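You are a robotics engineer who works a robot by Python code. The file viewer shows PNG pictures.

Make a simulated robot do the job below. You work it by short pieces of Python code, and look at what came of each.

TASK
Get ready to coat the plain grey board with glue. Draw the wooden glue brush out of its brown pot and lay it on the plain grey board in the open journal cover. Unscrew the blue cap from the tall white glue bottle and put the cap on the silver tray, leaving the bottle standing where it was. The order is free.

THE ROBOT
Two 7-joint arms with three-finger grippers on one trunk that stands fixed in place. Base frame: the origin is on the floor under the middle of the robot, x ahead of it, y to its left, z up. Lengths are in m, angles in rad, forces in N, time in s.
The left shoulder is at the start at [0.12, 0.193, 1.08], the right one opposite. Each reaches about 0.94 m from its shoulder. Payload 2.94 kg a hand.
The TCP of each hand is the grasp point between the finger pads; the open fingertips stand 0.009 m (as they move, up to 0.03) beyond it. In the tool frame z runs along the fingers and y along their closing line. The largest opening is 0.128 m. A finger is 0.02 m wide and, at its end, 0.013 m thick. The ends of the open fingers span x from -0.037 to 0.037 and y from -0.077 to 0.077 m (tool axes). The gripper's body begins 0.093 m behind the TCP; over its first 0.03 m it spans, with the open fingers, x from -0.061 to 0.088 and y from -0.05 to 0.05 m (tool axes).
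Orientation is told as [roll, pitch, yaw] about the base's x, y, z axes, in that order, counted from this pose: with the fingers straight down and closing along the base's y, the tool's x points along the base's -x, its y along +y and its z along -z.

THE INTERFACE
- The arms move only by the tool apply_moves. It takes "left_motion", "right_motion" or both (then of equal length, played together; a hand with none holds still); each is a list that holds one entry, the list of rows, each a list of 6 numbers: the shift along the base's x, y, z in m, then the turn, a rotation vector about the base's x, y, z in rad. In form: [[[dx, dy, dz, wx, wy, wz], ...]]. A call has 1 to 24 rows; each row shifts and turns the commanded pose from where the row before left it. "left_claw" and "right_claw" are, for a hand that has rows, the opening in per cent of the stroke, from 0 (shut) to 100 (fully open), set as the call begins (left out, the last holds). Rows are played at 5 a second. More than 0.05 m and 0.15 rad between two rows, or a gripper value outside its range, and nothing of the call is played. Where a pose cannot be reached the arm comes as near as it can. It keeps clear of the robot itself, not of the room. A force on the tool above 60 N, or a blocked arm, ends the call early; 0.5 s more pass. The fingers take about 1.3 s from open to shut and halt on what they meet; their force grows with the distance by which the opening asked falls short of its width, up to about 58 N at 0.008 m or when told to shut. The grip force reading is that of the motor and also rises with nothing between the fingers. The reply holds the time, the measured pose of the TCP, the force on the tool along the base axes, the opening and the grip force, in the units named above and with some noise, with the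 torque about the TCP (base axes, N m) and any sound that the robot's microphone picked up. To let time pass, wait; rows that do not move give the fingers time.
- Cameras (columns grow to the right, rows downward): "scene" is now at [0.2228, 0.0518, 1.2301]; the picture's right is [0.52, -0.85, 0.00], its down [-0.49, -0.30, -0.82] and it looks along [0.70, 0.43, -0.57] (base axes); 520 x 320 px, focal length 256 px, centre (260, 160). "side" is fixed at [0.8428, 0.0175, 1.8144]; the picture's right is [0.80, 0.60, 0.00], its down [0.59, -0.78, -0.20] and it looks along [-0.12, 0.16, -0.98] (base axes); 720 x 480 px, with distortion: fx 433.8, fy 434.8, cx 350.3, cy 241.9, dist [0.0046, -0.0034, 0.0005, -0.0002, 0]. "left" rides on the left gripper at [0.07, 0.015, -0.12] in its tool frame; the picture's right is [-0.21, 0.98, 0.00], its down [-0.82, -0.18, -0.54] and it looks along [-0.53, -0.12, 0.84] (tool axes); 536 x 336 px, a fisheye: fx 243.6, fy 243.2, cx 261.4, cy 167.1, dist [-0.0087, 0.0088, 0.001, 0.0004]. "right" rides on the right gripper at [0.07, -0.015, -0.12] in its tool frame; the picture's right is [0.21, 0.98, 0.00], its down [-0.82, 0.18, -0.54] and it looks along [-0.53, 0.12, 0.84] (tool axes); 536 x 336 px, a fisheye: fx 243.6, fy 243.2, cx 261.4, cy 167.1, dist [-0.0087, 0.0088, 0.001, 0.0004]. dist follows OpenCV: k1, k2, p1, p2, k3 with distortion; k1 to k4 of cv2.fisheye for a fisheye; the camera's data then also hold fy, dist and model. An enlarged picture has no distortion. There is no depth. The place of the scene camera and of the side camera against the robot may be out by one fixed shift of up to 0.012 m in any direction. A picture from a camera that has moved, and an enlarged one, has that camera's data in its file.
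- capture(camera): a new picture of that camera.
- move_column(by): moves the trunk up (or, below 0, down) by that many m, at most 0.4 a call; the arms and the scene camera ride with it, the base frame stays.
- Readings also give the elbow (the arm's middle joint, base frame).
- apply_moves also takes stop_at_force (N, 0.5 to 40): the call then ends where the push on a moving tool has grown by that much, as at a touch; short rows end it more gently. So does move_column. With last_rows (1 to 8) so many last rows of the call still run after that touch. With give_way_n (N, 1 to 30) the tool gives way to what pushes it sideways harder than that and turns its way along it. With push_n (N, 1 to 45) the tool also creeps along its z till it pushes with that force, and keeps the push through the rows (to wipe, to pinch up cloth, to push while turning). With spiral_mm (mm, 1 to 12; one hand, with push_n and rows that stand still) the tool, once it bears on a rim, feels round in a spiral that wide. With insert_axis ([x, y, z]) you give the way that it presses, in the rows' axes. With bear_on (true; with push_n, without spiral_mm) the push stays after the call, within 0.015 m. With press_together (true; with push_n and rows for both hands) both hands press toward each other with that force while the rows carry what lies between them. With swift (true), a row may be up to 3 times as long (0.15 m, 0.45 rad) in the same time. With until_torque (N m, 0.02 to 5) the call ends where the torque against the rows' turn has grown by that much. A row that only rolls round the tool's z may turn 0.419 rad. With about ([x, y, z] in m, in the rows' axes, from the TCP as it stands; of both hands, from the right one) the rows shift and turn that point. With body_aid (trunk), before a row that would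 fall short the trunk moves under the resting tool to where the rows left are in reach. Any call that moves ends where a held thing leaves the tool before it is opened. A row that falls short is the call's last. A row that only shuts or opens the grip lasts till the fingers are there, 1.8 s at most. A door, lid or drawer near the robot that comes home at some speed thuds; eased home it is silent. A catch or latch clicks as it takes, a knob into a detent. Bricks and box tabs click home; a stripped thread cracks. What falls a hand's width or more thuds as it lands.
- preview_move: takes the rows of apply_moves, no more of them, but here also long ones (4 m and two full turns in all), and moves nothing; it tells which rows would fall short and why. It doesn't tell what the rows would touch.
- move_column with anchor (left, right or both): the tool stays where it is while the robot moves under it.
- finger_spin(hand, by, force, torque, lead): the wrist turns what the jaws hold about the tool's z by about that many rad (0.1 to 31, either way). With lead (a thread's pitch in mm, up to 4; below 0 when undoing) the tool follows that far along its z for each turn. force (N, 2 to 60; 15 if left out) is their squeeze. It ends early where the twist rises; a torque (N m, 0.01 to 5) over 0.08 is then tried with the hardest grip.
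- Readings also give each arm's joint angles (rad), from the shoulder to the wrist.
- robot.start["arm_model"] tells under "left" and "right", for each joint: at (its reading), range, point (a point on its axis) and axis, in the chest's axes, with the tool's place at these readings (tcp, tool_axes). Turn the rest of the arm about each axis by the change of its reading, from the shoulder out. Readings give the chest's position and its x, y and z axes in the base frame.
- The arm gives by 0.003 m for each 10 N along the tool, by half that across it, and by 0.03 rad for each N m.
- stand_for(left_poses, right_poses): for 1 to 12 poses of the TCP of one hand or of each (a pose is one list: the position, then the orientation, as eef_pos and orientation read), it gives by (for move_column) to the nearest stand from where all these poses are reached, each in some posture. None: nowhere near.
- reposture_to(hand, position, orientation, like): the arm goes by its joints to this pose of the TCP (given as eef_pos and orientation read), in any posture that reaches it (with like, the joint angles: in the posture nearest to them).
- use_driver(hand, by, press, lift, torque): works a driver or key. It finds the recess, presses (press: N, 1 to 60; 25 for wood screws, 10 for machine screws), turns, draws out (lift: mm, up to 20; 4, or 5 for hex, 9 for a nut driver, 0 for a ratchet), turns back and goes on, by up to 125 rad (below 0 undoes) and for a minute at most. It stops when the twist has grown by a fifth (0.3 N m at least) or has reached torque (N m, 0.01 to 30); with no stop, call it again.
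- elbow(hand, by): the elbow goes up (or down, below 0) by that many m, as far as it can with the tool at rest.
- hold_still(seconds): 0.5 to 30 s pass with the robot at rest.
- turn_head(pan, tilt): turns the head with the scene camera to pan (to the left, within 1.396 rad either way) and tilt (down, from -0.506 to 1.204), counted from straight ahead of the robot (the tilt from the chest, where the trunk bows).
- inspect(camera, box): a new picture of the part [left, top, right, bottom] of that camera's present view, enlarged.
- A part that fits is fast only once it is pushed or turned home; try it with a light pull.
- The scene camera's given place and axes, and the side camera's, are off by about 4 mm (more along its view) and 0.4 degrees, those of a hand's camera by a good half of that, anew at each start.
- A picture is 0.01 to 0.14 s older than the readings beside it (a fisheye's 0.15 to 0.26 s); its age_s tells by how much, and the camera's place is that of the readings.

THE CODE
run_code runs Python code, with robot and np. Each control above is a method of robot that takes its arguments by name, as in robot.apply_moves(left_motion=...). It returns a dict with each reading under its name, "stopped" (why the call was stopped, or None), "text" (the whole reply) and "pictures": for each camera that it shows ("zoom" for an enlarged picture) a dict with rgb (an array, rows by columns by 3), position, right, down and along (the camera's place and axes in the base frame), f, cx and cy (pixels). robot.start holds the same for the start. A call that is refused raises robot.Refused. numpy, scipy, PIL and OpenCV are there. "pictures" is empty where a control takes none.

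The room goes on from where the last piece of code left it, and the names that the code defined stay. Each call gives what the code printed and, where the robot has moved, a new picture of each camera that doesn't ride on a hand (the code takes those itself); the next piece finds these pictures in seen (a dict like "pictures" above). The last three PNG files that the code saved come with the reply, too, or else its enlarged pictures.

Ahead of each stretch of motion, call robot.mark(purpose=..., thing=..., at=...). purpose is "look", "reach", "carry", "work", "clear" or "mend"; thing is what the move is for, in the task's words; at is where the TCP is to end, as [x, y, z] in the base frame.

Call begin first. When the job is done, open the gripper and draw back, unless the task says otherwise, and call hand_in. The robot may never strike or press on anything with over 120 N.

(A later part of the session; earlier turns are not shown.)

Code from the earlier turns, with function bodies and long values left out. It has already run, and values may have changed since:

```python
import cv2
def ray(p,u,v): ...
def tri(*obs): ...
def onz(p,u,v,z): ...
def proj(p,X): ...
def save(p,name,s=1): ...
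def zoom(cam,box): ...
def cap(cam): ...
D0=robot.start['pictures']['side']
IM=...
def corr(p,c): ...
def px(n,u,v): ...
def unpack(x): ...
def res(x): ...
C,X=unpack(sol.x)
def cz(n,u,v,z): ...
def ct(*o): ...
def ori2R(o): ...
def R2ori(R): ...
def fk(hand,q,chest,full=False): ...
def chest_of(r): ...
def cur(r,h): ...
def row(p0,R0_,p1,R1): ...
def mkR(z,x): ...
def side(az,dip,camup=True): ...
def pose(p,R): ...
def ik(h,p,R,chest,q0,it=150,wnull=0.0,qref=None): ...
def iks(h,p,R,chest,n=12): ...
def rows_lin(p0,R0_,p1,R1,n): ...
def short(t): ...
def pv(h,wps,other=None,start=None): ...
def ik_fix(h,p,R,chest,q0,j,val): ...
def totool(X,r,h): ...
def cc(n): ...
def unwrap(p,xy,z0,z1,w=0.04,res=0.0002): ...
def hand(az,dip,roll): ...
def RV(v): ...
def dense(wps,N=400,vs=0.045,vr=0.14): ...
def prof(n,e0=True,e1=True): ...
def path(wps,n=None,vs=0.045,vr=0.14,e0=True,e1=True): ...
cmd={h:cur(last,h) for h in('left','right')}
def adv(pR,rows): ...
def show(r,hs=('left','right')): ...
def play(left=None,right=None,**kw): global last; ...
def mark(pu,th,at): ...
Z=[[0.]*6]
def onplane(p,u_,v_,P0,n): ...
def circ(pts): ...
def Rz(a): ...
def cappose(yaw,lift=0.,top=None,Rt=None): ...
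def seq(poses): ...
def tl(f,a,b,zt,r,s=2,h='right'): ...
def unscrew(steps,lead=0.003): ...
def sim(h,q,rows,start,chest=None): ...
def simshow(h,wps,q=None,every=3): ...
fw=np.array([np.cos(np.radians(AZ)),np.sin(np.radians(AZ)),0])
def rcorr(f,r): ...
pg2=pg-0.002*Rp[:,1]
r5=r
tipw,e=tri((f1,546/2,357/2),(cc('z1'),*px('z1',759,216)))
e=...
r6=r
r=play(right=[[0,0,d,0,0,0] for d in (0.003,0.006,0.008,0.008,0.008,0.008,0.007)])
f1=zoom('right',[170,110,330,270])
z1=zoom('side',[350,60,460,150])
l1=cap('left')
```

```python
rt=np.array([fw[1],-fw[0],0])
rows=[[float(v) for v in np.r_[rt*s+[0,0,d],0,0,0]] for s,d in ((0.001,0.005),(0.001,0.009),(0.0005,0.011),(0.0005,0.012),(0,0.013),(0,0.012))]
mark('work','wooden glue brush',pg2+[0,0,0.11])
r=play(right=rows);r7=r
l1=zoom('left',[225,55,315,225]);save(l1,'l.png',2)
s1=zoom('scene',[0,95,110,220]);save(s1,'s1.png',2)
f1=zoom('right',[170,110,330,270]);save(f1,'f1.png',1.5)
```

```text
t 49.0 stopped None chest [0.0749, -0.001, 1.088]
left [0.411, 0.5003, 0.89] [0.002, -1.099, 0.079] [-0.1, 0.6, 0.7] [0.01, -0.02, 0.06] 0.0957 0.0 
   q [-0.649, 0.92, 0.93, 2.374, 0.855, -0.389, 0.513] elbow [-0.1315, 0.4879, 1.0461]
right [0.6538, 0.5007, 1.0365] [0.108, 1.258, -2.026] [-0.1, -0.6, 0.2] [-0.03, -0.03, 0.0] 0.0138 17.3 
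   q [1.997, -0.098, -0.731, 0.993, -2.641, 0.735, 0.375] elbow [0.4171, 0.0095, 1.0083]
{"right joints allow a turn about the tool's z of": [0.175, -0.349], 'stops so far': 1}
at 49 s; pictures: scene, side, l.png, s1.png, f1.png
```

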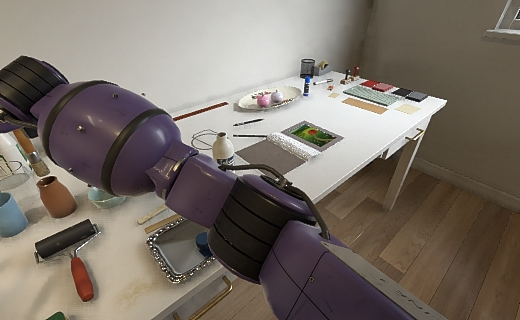

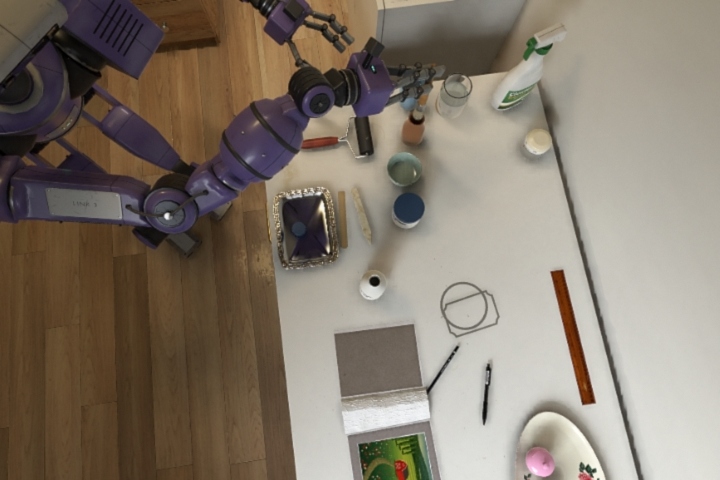

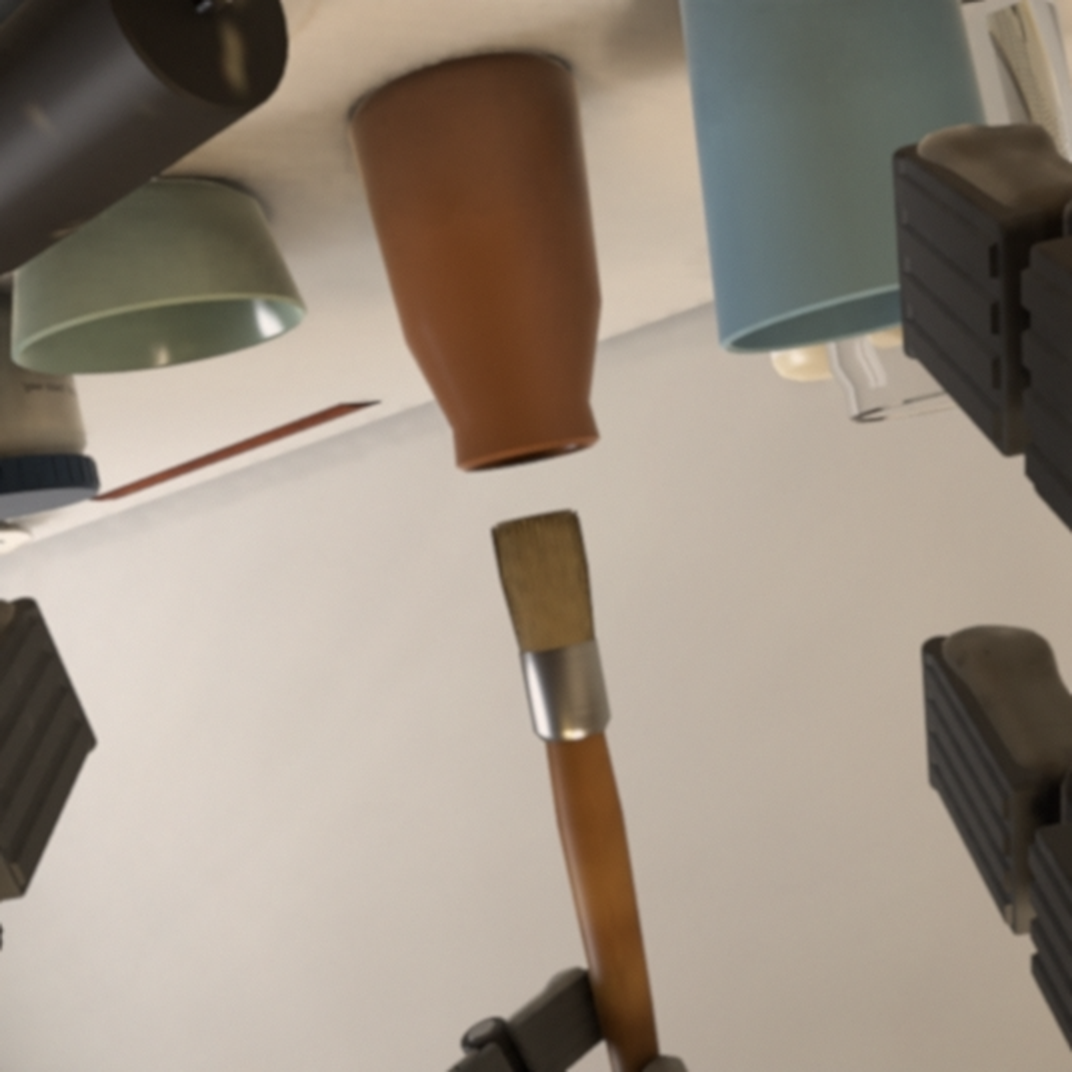

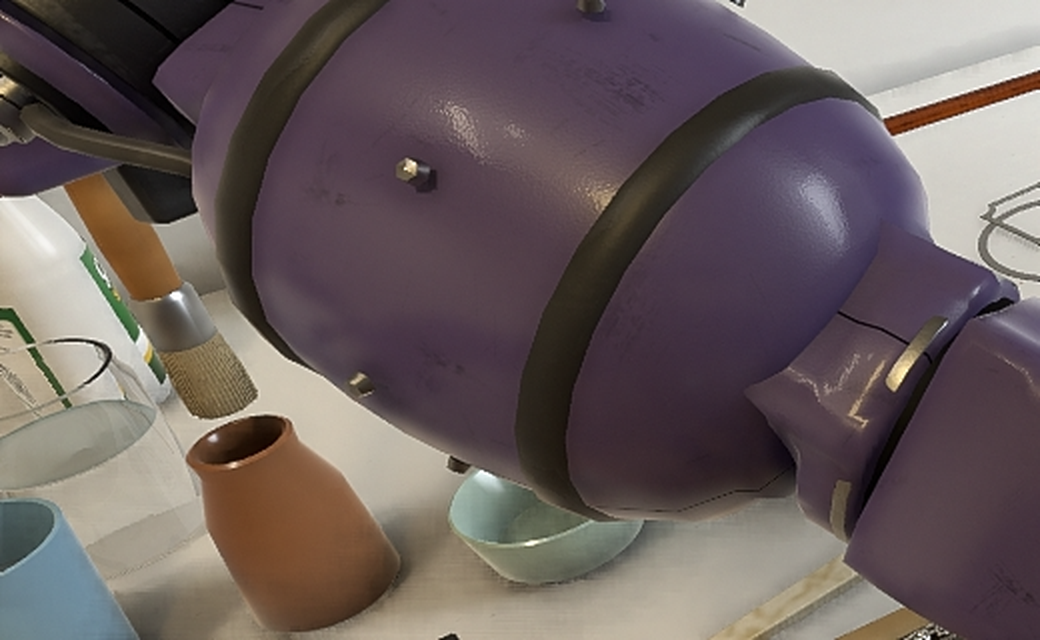

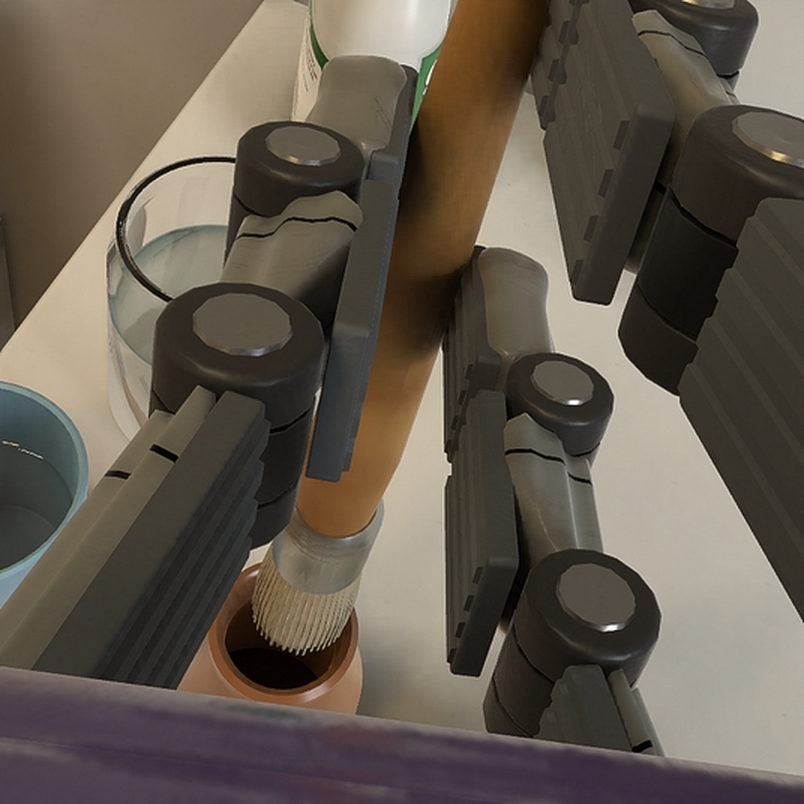

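```python
s1c=corr(s1,C[0])
be_,e=tri((l1,534/2,519/2),(s1c,222/2,398/2));print(be_,e,totool(be_,r7,'right'))
be2,e=tri((l1,534/2,519/2),(rcorr(f1,r7),303/1.5,606/1.5));print(be2,e,totool(be2,r7,'right'))
print('from start',totool([0.661,0.5185,0.755],r6,'right'),totool([0.661,0.5185,0.9587],r6,'right'))
Tt=np.array([0.035,0.0015,0.008]);Tb=np.array([-0.158,-0.0055,0.071])
bd=(Tb-Tt)/np.linalg.norm(Tb-Tt);print(np.linalg.norm(Tb-Tt))
def laypose(az,slope,mid_xy,zb):
    a,s=np.radians(az),np.radians(slope);w=np.array([np.cos(a)*np.cos(s),np.sin(a)*np.cos(s),-np.sin(s)])
    R=mkR(w,[0,0,-1])@mkR(bd,[0,0,1]).T
    p=np.r_[mid_xy,0]-R@(Tt+Tb)/2;p[2]=zb-(R@Tb)[2];return p,R
pq,Rq=laypose(8.5,3,[0.921,0.006],0.755+0.012)
print(pq,R2ori(Rq),'tip',pq+Rq@Tt,'bristle',pq+Rq@Tb,'finger',pq+Rq@[0.037,0.012,0.031])
hovq=(pq+[-0.006,0,0.025],Rq)
W=[cmd['right'],(np.array([0.735,0.33,1.04]),hand(41,30,125)),(np.array([0.79,0.12,1.005]),hand(23,46,65)),(np.array([0.815,0.005,0.92]),hand(11,63,12)),hovq]
rows=path(W);print(len(rows))
pR=cmd['right']
for i,r_ in enumerate(rows):
    pR=adv(pR,[r_]);p,R=pR
    pts=np.array([Tt+(Tb-Tt)*s for s in np.linspace(0,1,12)]+[[x,y,z] for x in(-.037,.037) for y in(-.025,.025) for z in(0.031,-.03)]+[[x,y,-.093] for x in(-.061,.09) for y in(-.05,.05)])@R.T+p
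    def dist(c,rad,top): return np.hypot(np.maximum(np.linalg.norm(pts[:,:2]-c,axis=1)-rad,0),np.maximum(pts[:,2]-top,0)).min()
    if i%2==0: print(i,p.round(3),(p+R@Tb).round(3),'bottle %.3f jar %.3f pot %.3f glass %.3f'%(dist([0.8125,0.133],0.029,0.9),dist([0.7735,0.3336],.04,.82),dist([.661,.518],.028,.847),dist([.693,.648],.04,.852)))
simshow('right',W,every=3)
print(robot.preview_move(right_motion=[path(W,21)+path([hovq,(pq-[0,0,0.004],Rq)],3)])['text'])
```

```text
[0.6697 0.5176 0.8662] [0.0027, 0.0027] [-0.1552 -0.0011  0.0738]
[0.6642 0.5181 0.8649] [0.0023, 0.0023] [-0.1571 -0.0061  0.0718]
from start [-0.1592 -0.0054  0.0701] [0.0346 0.0014 0.0079]
0.20314280691178804
[ 0.8521 -0.0045  0.7945] [-0.0098 -0.2628  0.1859] tip [ 0.8207 -0.009   0.7776] bristle [1.0213 0.021  0.767 ] finger [0.8228 0.0019 0.7548]
24
0 [0.658 0.493 1.037] [0.673 0.502 0.865] bottle 0.288 jar 0.162 pot 0.018 glass 0.108
2 [0.682 0.45  1.039] [0.722 0.428 0.872] bottle 0.250 jar 0.085 pot 0.084 glass 0.181
4 [0.708 0.397 1.04 ] [0.775 0.342 0.889] bottle 0.184 jar 0.069 pot 0.171 glass 0.246
6 [0.731 0.34  1.04 ] [0.821 0.258 0.917] bottle 0.098 jar 0.109 pot 0.212 glass 0.279
8 [0.751 0.277 1.037] [0.859 0.176 0.947] bottle 0.058 jar 0.173 pot 0.245 glass 0.328
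10 [0.769 0.21  1.027] [0.89  0.1   0.971] bottle 0.085 jar 0.176 pot 0.295 glass 0.390
12 [0.783 0.15  1.014] [0.918 0.044 0.989] bottle 0.075 jar 0.189 pot 0.352 glass 0.444
14 [0.794 0.102 0.999] [0.942 0.013 1.   ] bottle 0.049 jar 0.213 pot 0.384 glass 0.483
16 [0.8   0.058 0.979] [ 0.961 -0.004  0.996] bottle 0.047 jar 0.231 pot 0.408 glass 0.514
18 [0.807 0.02  0.949] [ 0.977 -0.008  0.967] bottle 0.051 jar 0.255 pot 0.440 glass 0.551
20 [0.822 0.001 0.897] [0.995 0.006 0.893] bottle 0.078 jar 0.270 pot 0.462 glass 0.576
22 [ 0.843 -0.004  0.83 ] [1.013 0.019 0.806] bottle 0.079 jar 0.280 pot 0.470 glass 0.584
right 24 rows
   0 [ 2.01 -0.08 -0.75  1.01 -2.62  0.76  0.34] [0.424 0.003 1.011] 0.0002
   3 [ 2.05  0.1  -0.85  1.13 -2.52  0.9   0.08] [ 0.455 -0.047  1.033] 0.0
   6 [ 2.08  0.29 -0.95  1.26 -2.44  1.02 -0.2 ] [ 0.479 -0.106  1.06 ] 0.0
   9 [ 2.12  0.49 -1.04  1.37 -2.3   1.12 -0.56] [ 0.489 -0.172  1.089] 0.0
   12 [ 2.15  0.66 -1.13  1.41 -2.15  1.18 -0.98] [ 0.487 -0.227  1.111] 0.0
   15 [ 2.17  0.75 -1.22  1.39 -2.03  1.22 -1.43] [ 0.482 -0.257  1.125] 0.0
   18 [ 2.17  0.8  -1.29  1.33 -1.92  1.25 -1.91] [ 0.478 -0.275  1.125] 0.0
   21 [ 2.11  0.63 -1.33  0.89 -1.74  1.27 -2.51] [ 0.489 -0.218  1.088] 0.0002
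   23 [ 2.1   0.5  -1.34  0.63 -1.7   1.27 -2.72] [ 0.489 -0.174  1.07 ] 0.0001
every row is in reach
at 49 s; pictures: scene, side
```

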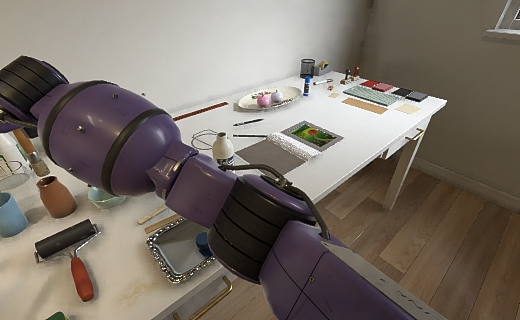

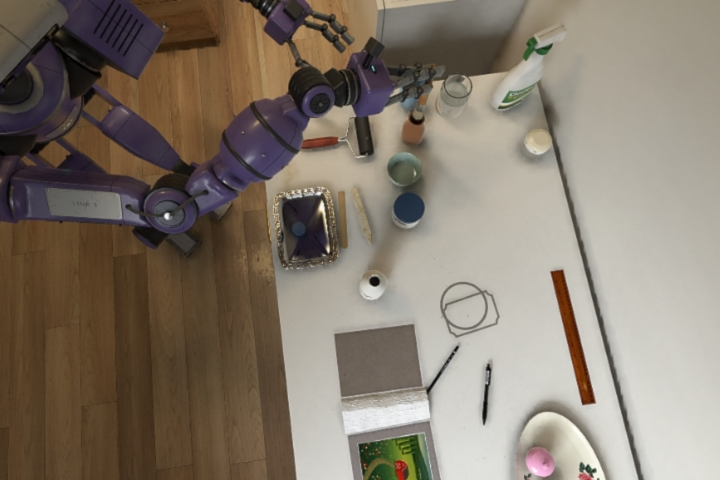

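```python
t=robot.preview_move(right_motion=[rows])['text'];print(t)
if t.startswith('every'):
    mark('carry','wooden glue brush',pq)
    r=play(right=rows);r8=r
R2=cap('right');save(R2,'r.png',2)
z1=zoom('side',[300,310,480,430]);save(z1,'z1.png',1.5)
```

```text
every row is in reach
t 54.3 stopped None chest [0.0757, -0.0001, 1.0881]
left [0.4109, 0.5002, 0.8902] [0.003, -1.099, 0.079] [-0.4, -0.4, 0.7] [0.01, 0.0, 0.02] 0.0957 0.0 
   q [-0.651, 0.92, 0.934, 2.374, 0.859, -0.389, 0.515] elbow [-0.1315, 0.4879, 1.0461]
right [0.8461, -0.0055, 0.8225] [-0.008, -0.255, 0.184] [-0.5, -0.7, -0.3] [0.0, 0.03, 0.04] 0.0138 16.9 
   q [2.056, 0.471, -1.155, 0.602, -1.854, 1.337, -2.745] elbow [0.4889, -0.1684, 1.0577]
{"right joints allow a turn about the tool's z of": [5.76, -0.175], 'stops so far': 1}
at 54 s; pictures: scene, side, r.png, z1.png
```

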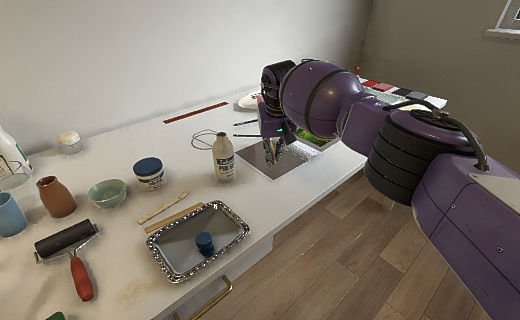

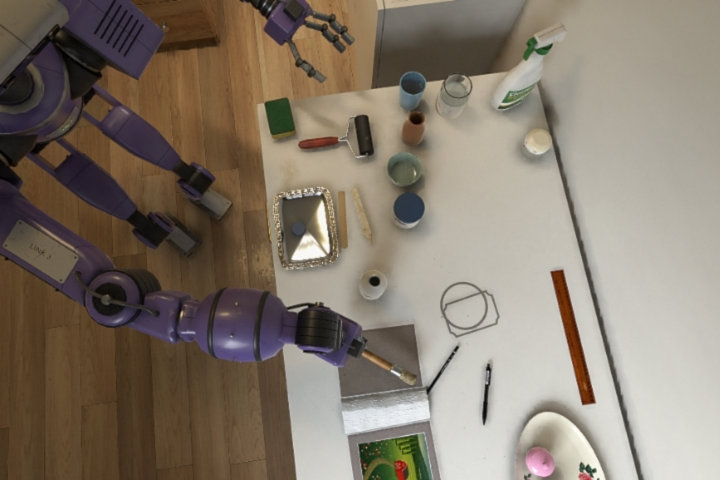

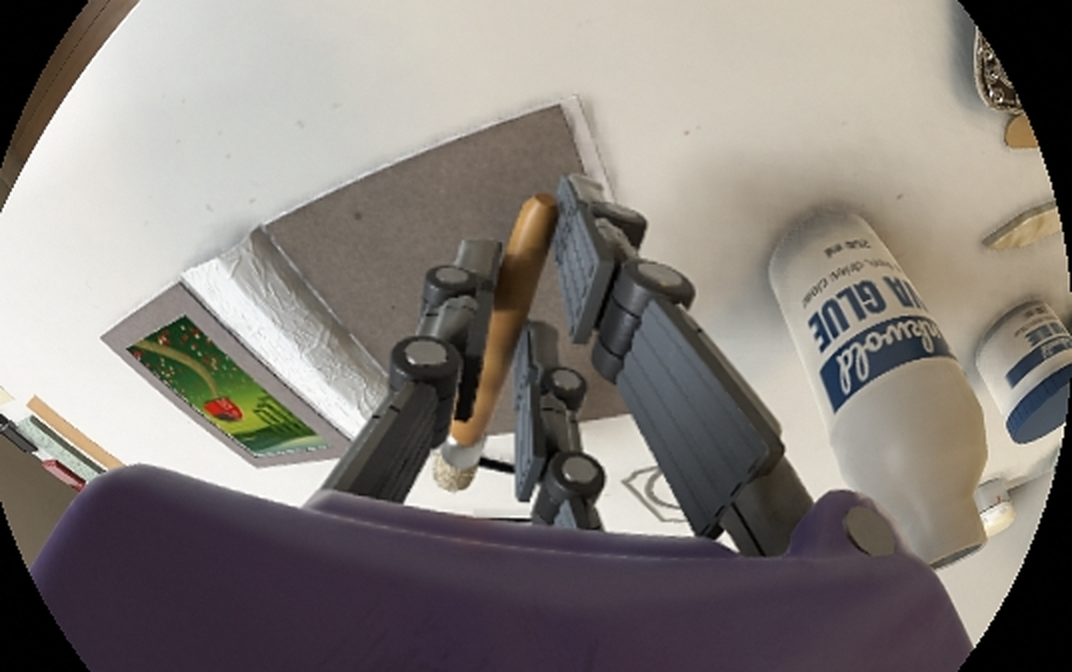

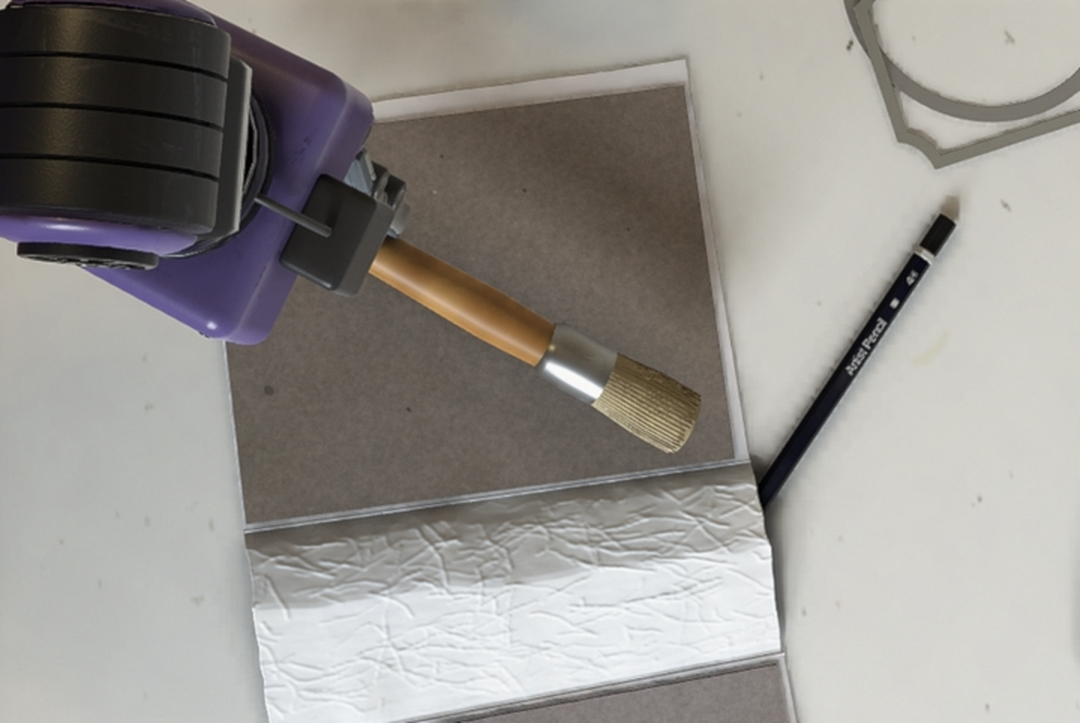

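```python
rows=[[0.0015,0.0005,-0.004,0,0,0],[0.002,0.0005,-0.005,0,0,0],[0.0015,0,-0.005,0,0,0],[0,0,-0.004,0,0,0],[0,0,-0.003,0,0,0]]+[[0,0,-0.0012,0,0,0]]*11
mark('carry','wooden glue brush',pq)
r=play(right=rows,stop_at_force=2.5);r9=r
R2=cap('right');save(R2,'r.png',2)
z1=zoom('side',[300,310,480,430]);save(z1,'z1.png',1.5)
p_,R_=cur(r,'right');print('tip',p_+R_@Tt,'bristle',p_+R_@Tb,'finger',p_+R_@[0.037,0.012,0.031])
c_=proj(cap('left'),[0.92,0.0,0.77])[0]
l1=zoom('left',[int(c_[0]-25),int(c_[1]-20),int(c_[0]+25),int(c_[1]+20)]);save(l1,'l.png',2)
```

```text
t 58.0 stopped stopped in row 16 (right hand): the force on the tool changed by as much as was asked; the commanded pose now lies on the row's line, as far along as the tool got chest [0.0756, 0.0003, 1.0881]
left [0.4109, 0.5004, 0.89] [0.002, -1.099, 0.079] [-0.3, -0.9, 0.0] [-0.01, 0.0, 0.01] 0.0957 0.1 
   q [-0.651, 0.92, 0.934, 2.374, 0.859, -0.389, 0.515] elbow [-0.1315, 0.4879, 1.0461]
right [0.8514, -0.0029, 0.7912] [-0.007, -0.258, 0.182] [0.1, 0.7, 0.9] [0.0, -0.03, -0.03] 0.0138 16.6 
   q [2.035, 0.414, -1.164, 0.496, -1.855, 1.278, -2.793] elbow [0.4853, -0.1475, 1.0449]
{"right joints allow a turn about the tool's z of": [5.76, -0.175], 'stops so far': 1, 'stopped in row 16 (right hand)': "the force on the tool changed by as much as was asked; the commanded pose now lies on the row's line, as far along as the tool got"}
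tip [ 0.8199 -0.0072  0.7745] bristle [1.0205 0.0221 0.7629] finger [0.8219 0.0036 0.7517]
at 58 s; pictures: scene, side, r.png, z1.png, l.png
```

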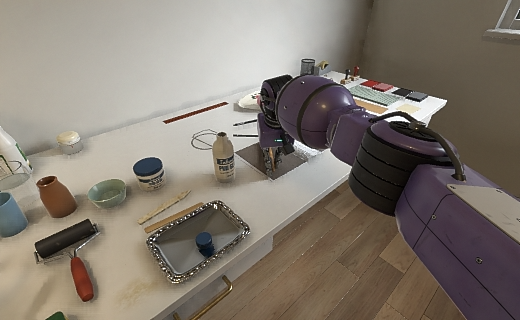

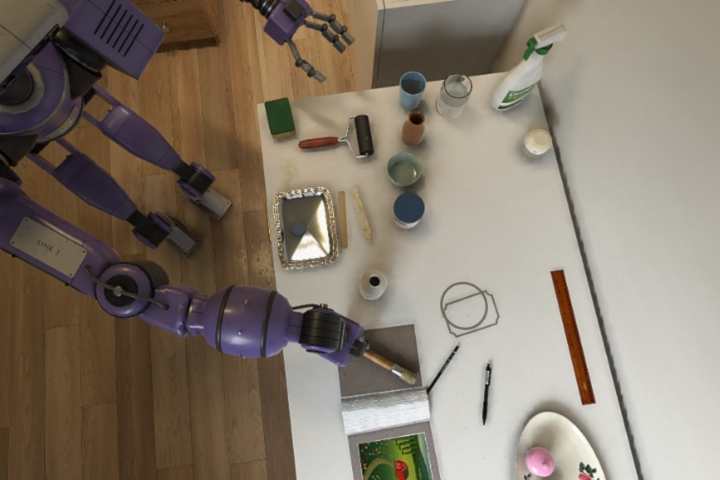

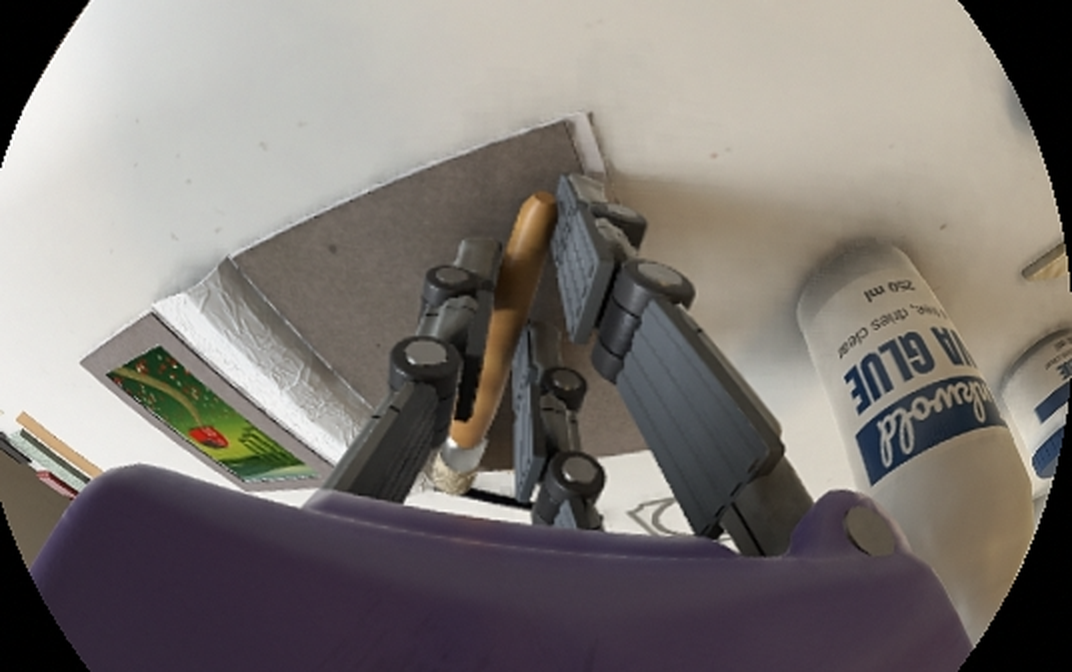

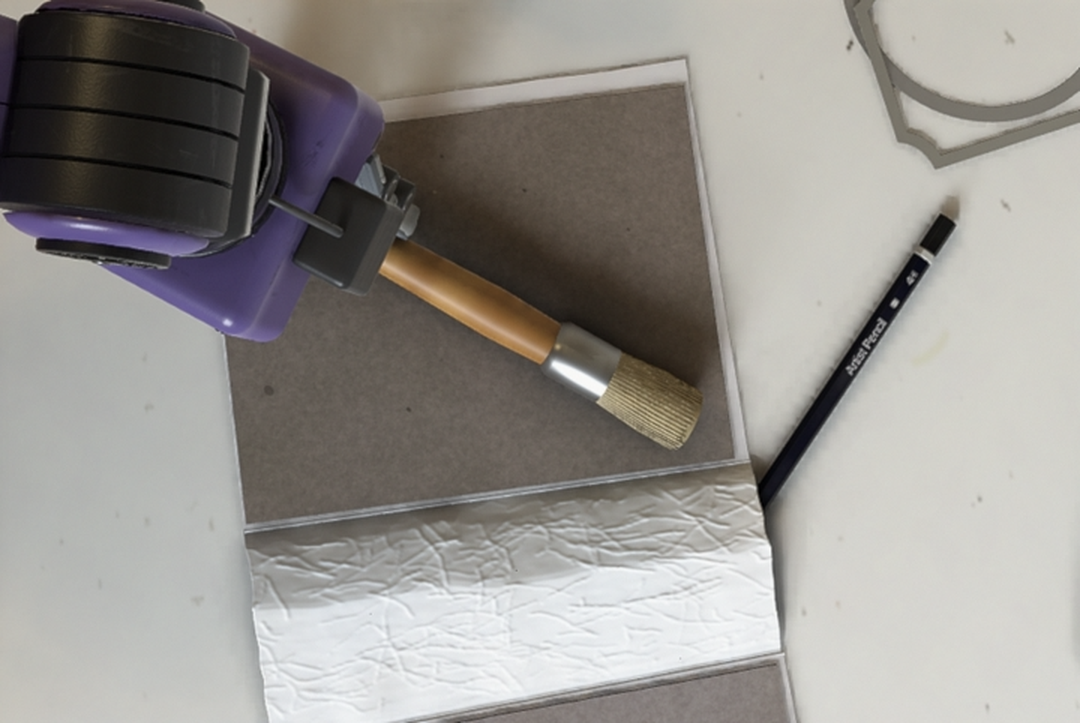

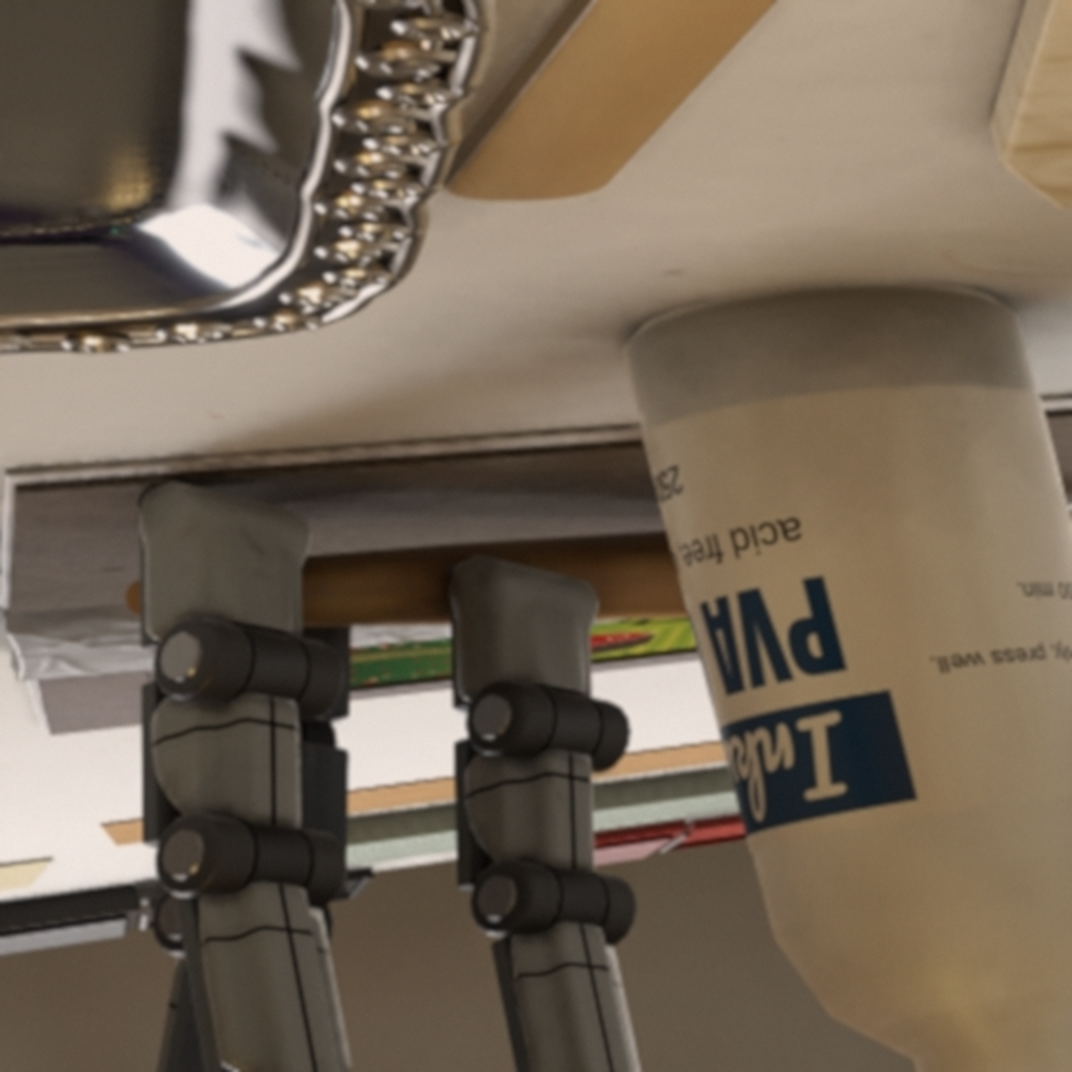

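```python
mark('clear','wooden glue brush',cmd['right'][0]+[0,0,0.001])
r=play(right=[[0,0,0.0008,0,0,0]]+Z*3,right_claw=16.5)
R2=cap('right');save(R2,'r.png',2)
z1=zoom('side',[300,310,480,430]);save(z1,'z1.png',1.5)
l1=zoom('left',[int(c_[0]-25),int(c_[1]-20),int(c_[0]+25),int(c_[1]+20)]);save(l1,'l.png',1.5)
```

```text
t 59.1 stopped None chest [0.0755, 0.0002, 1.0881]
left [0.4109, 0.5003, 0.89] [0.002, -1.099, 0.079] [-0.1, -0.2, 0.5] [0.01, 0.0, 0.0] 0.0957 0.0 
   q [-0.651, 0.92, 0.934, 2.374, 0.859, -0.389, 0.515] elbow [-0.1315, 0.4879, 1.0461]
right [0.8513, -0.0031, 0.7917] [-0.007, -0.258, 0.182] [0.9, -0.2, 2.2] [0.02, 0.03, 0.04] 0.0208 0.1 
   q [2.035, 0.414, -1.162, 0.496, -1.855, 1.278, -2.793] elbow [0.4853, -0.1475, 1.0449]
{'left_mean force': [0.15, 0.06, 0.21], 'right_mean force': [-0.09, 0.03, 1.4], "right joints allow a turn about the tool's z of": [5.76, -0.175], 'stops so far': 1}
at 59 s; pictures: scene, side, r.png, z1.png, l.png
```

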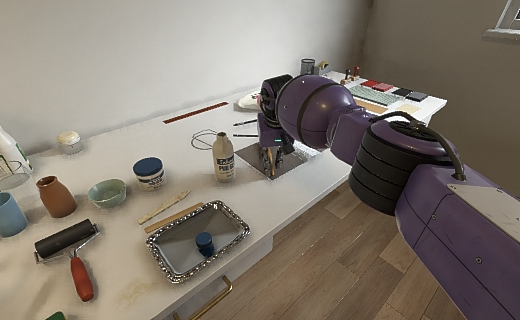

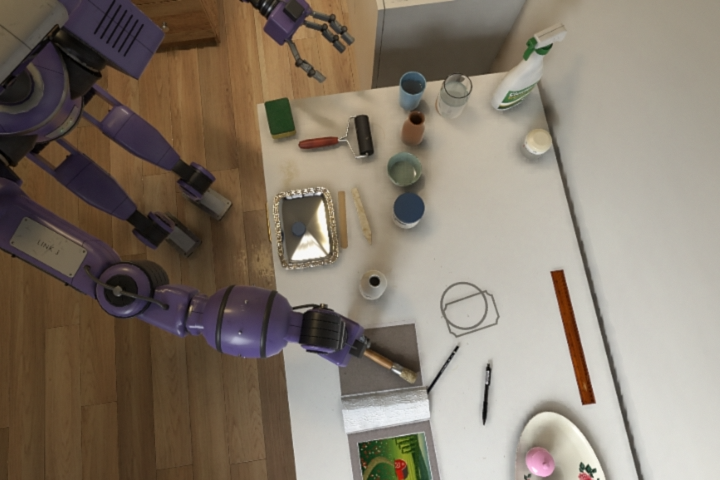

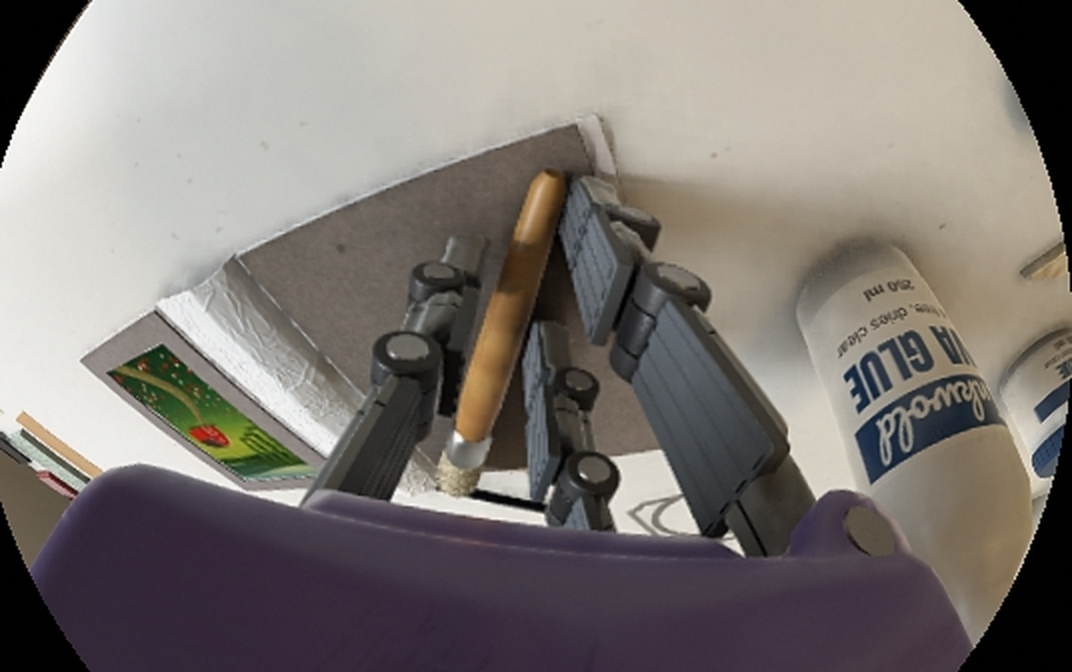

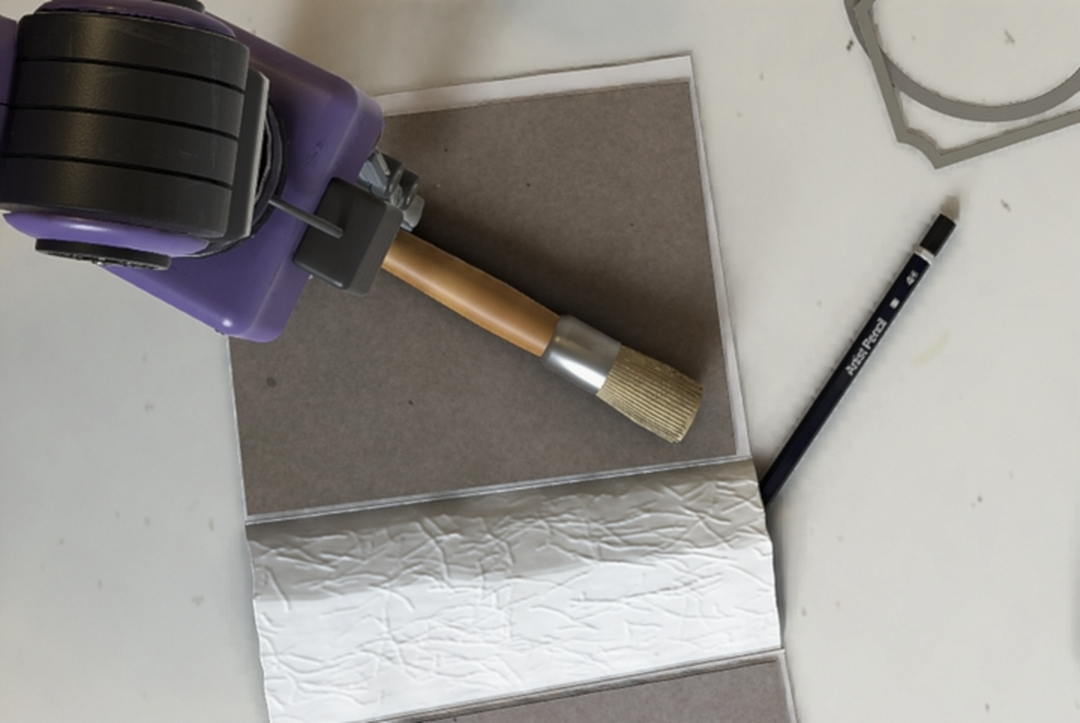

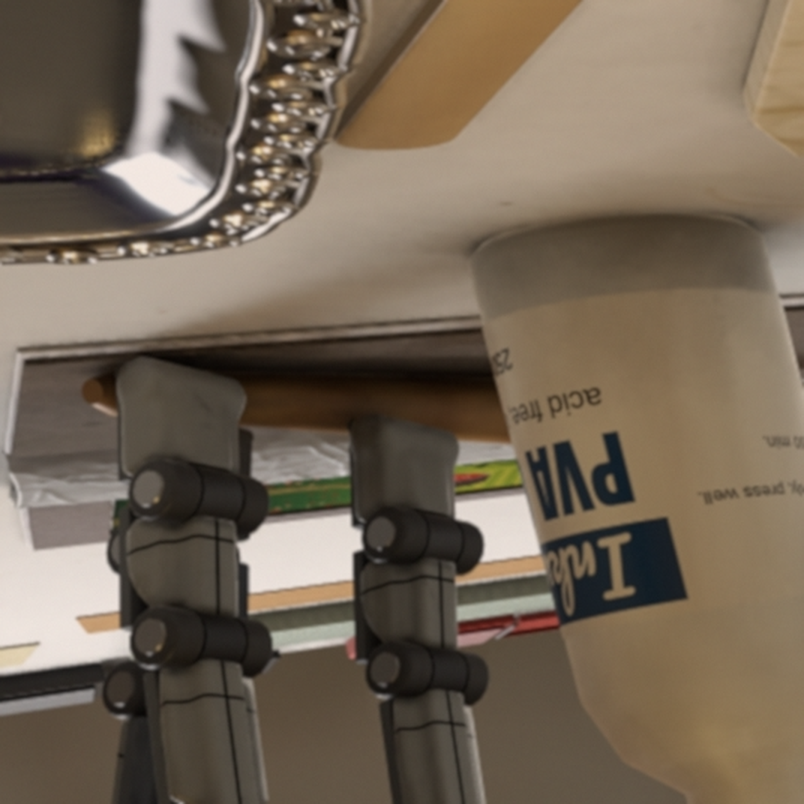

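```python
fin=(np.array([0.66,-0.16,0.90]),hand(5,68,0))
mark('clear','wooden glue brush',fin[0])
r=play(right=[[0,0,0.003,0,0,0],[0,0,0.007,0,0,0],[-0.002,0,0.012,0,0,0]])
p0,Rr0=cmd['right']
rows=path([cmd['right'],(p0+[-0.04,-0.025,0.04],Rr0),fin])
t=robot.preview_move(right_motion=[rows])['text'];print(t)
if t.startswith('every') and not r['stopped']:
    r=play(right=rows,right_claw=75)
z1=zoom('side',[300,255,480,430]);save(z1,'z1.png',1.5)
s1=zoom('scene',[130,110,330,290]);save(s1,'s1.png',2)
D1=cap('side');save(np.abs(D1['rgb'].astype(int)-D0['rgb']).clip(0,85).astype(np.uint8)*3,'diff.png',1.5)
```

```text
t 60.1 stopped None chest [0.0755, 0.0002, 1.0881]
left [0.4108, 0.5003, 0.89] [0.002, -1.099, 0.079] [-0.5, -0.6, -0.2] [0.0, -0.02, -0.01] 0.0957 0.0 
   q [-0.653, 0.92, 0.934, 2.374, 0.859, -0.387, 0.513] elbow [-0.1315, 0.4879, 1.0461]
right [0.8489, -0.0024, 0.8131] [-0.009, -0.26, 0.182] [-0.3, 0.4, 0.6] [-0.02, -0.01, -0.01] 0.0208 0.0 
   q [2.051, 0.456, -1.164, 0.578, -1.852, 1.318, -2.751] elbow [0.4878, -0.1619, 1.0536]
{"right joints allow a turn about the tool's z of": [5.76, -0.175], 'stops so far': 1}
every row is in reach
t 62.4 stopped None chest [0.0755, 0.0001, 1.0881]
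left [0.411, 0.5001, 0.8901] [0.002, -1.099, 0.079] [-0.9, 0.0, -0.7] [0.01, 0.03, -0.06] 0.0957 0.0 
   q [-0.651, 0.92, 0.934, 2.374, 0.859, -0.389, 0.515] elbow [-0.1315, 0.4879, 1.0461]
right [0.6598, -0.1592, 0.8997] [-0.001, -0.386, 0.088] [0.0, -0.2, -0.2] [0.03, -0.01, 0.06] 0.0959 0.1 
   q [1.838, 1.297, -1.045, 1.936, -1.85, 1.435, -2.143] elbow [0.3864, -0.4475, 1.0945]
{"right joints allow a turn about the tool's z of": [5.411, -0.873], 'stops so far': 1}
at 62 s; pictures: scene, side, z1.png, s1.png, diff.png
```

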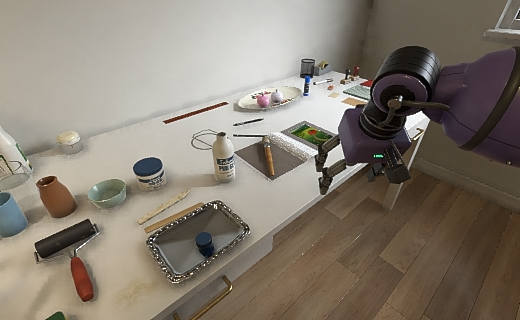

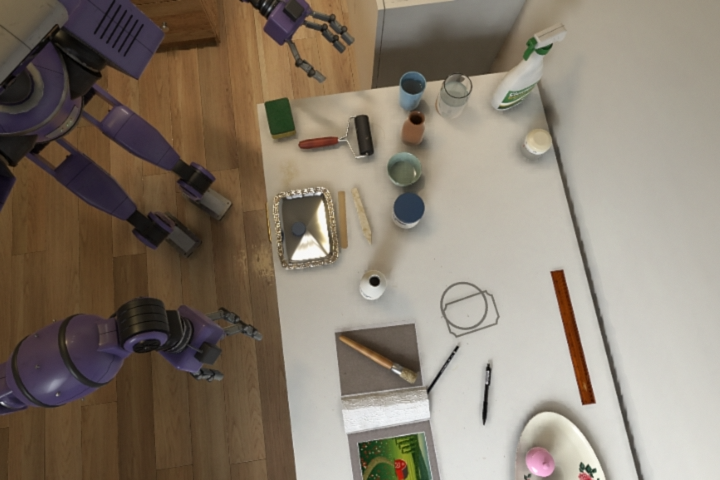

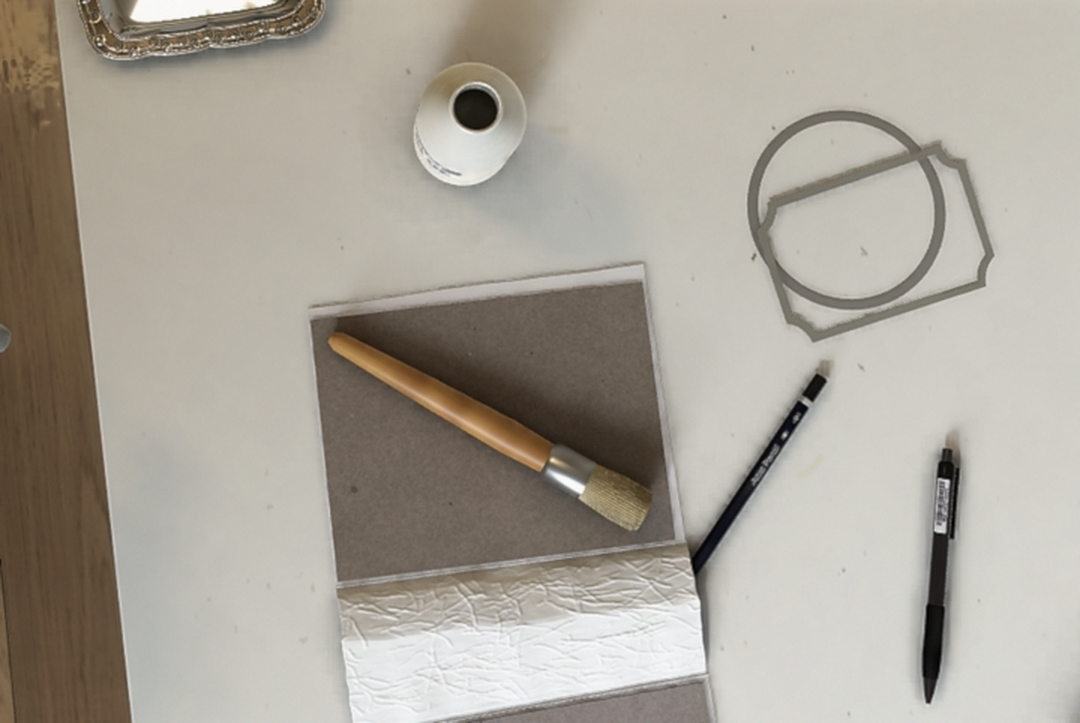

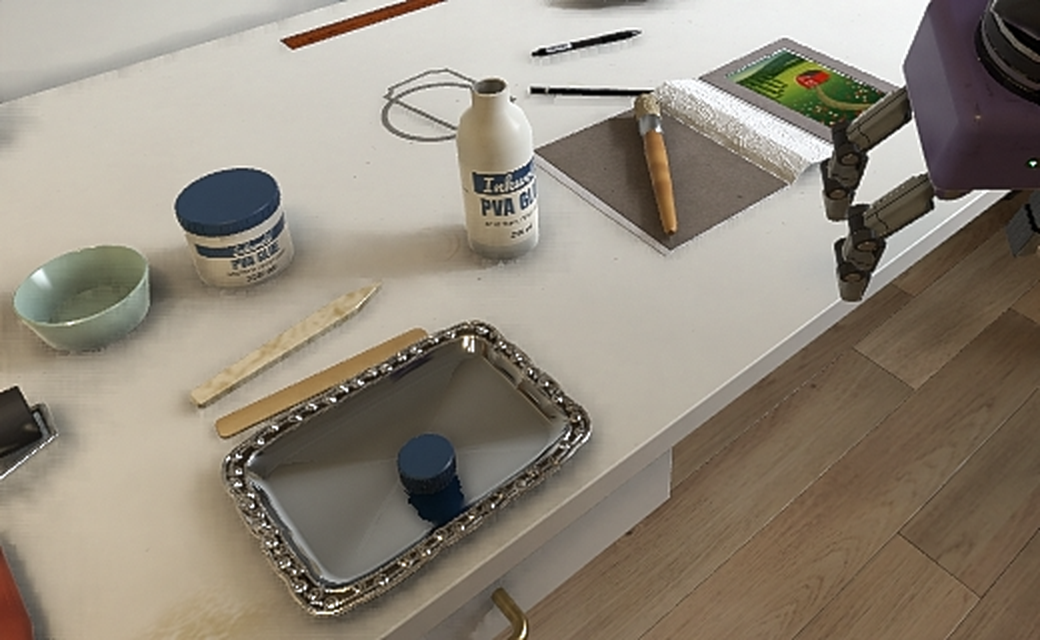

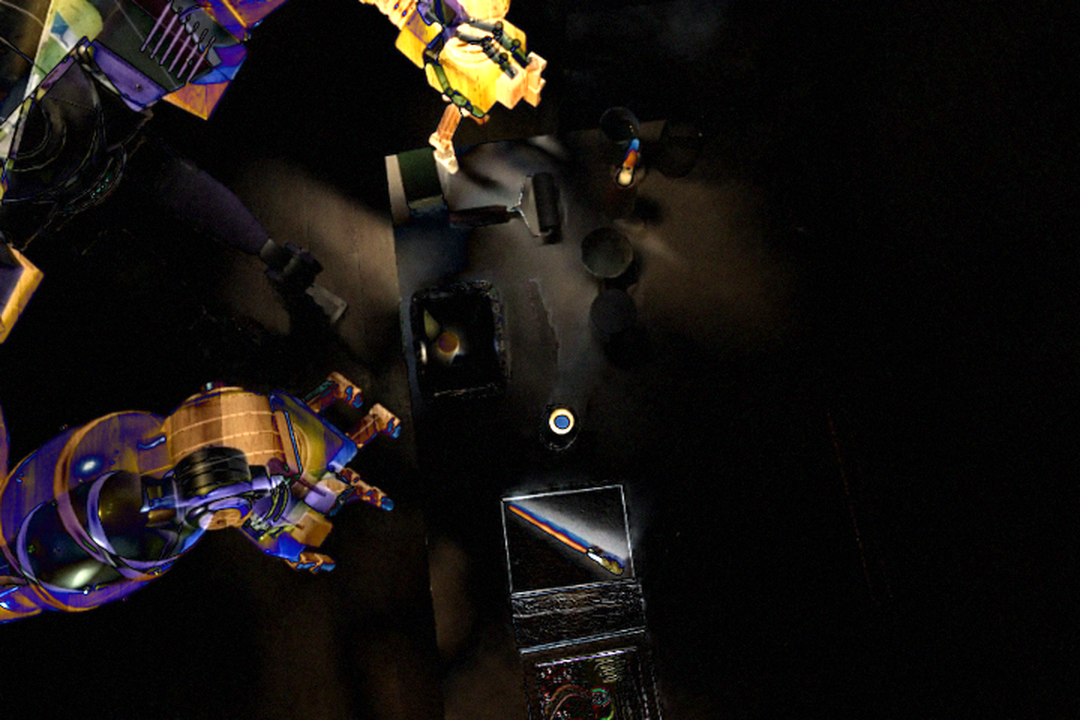

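```python
r=robot.hold_still(seconds=2)
z2=zoom('side',[300,255,480,430])
g=lambda z:cv2.cvtColor(z['rgb'],cv2.COLOR_RGB2GRAY).astype(np.float32)
print(cv2.phaseCorrelate(g(z1)[280:356,345:440].copy(),g(z2)[280:356,345:440].copy()))
save(z2,'z2.png')
```

```text
((0.010423270319854794, -0.021607664887206113), 0.9878398779779672)
at 64 s; pictures: scene, side, z2.png
```

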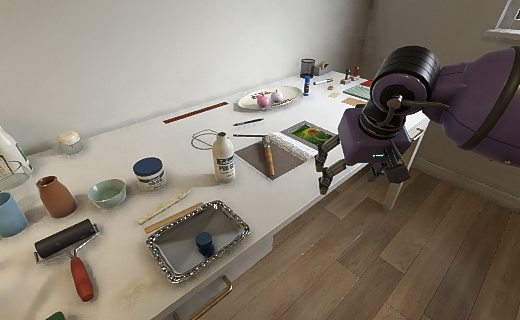

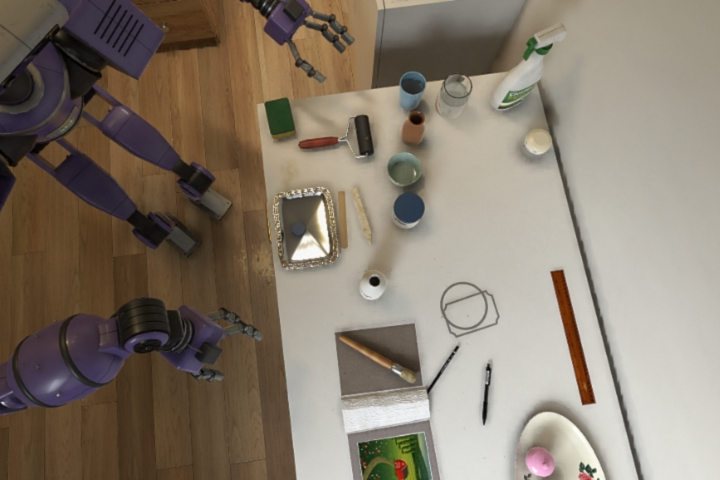

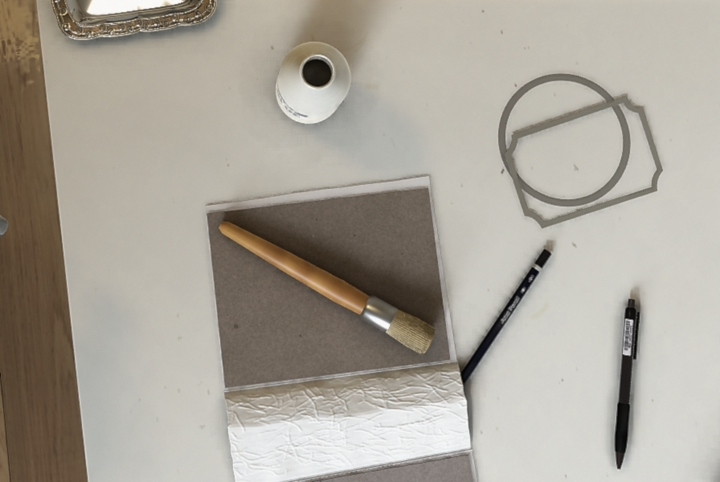

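Request:
hand_in()

```text
Handed in.
```

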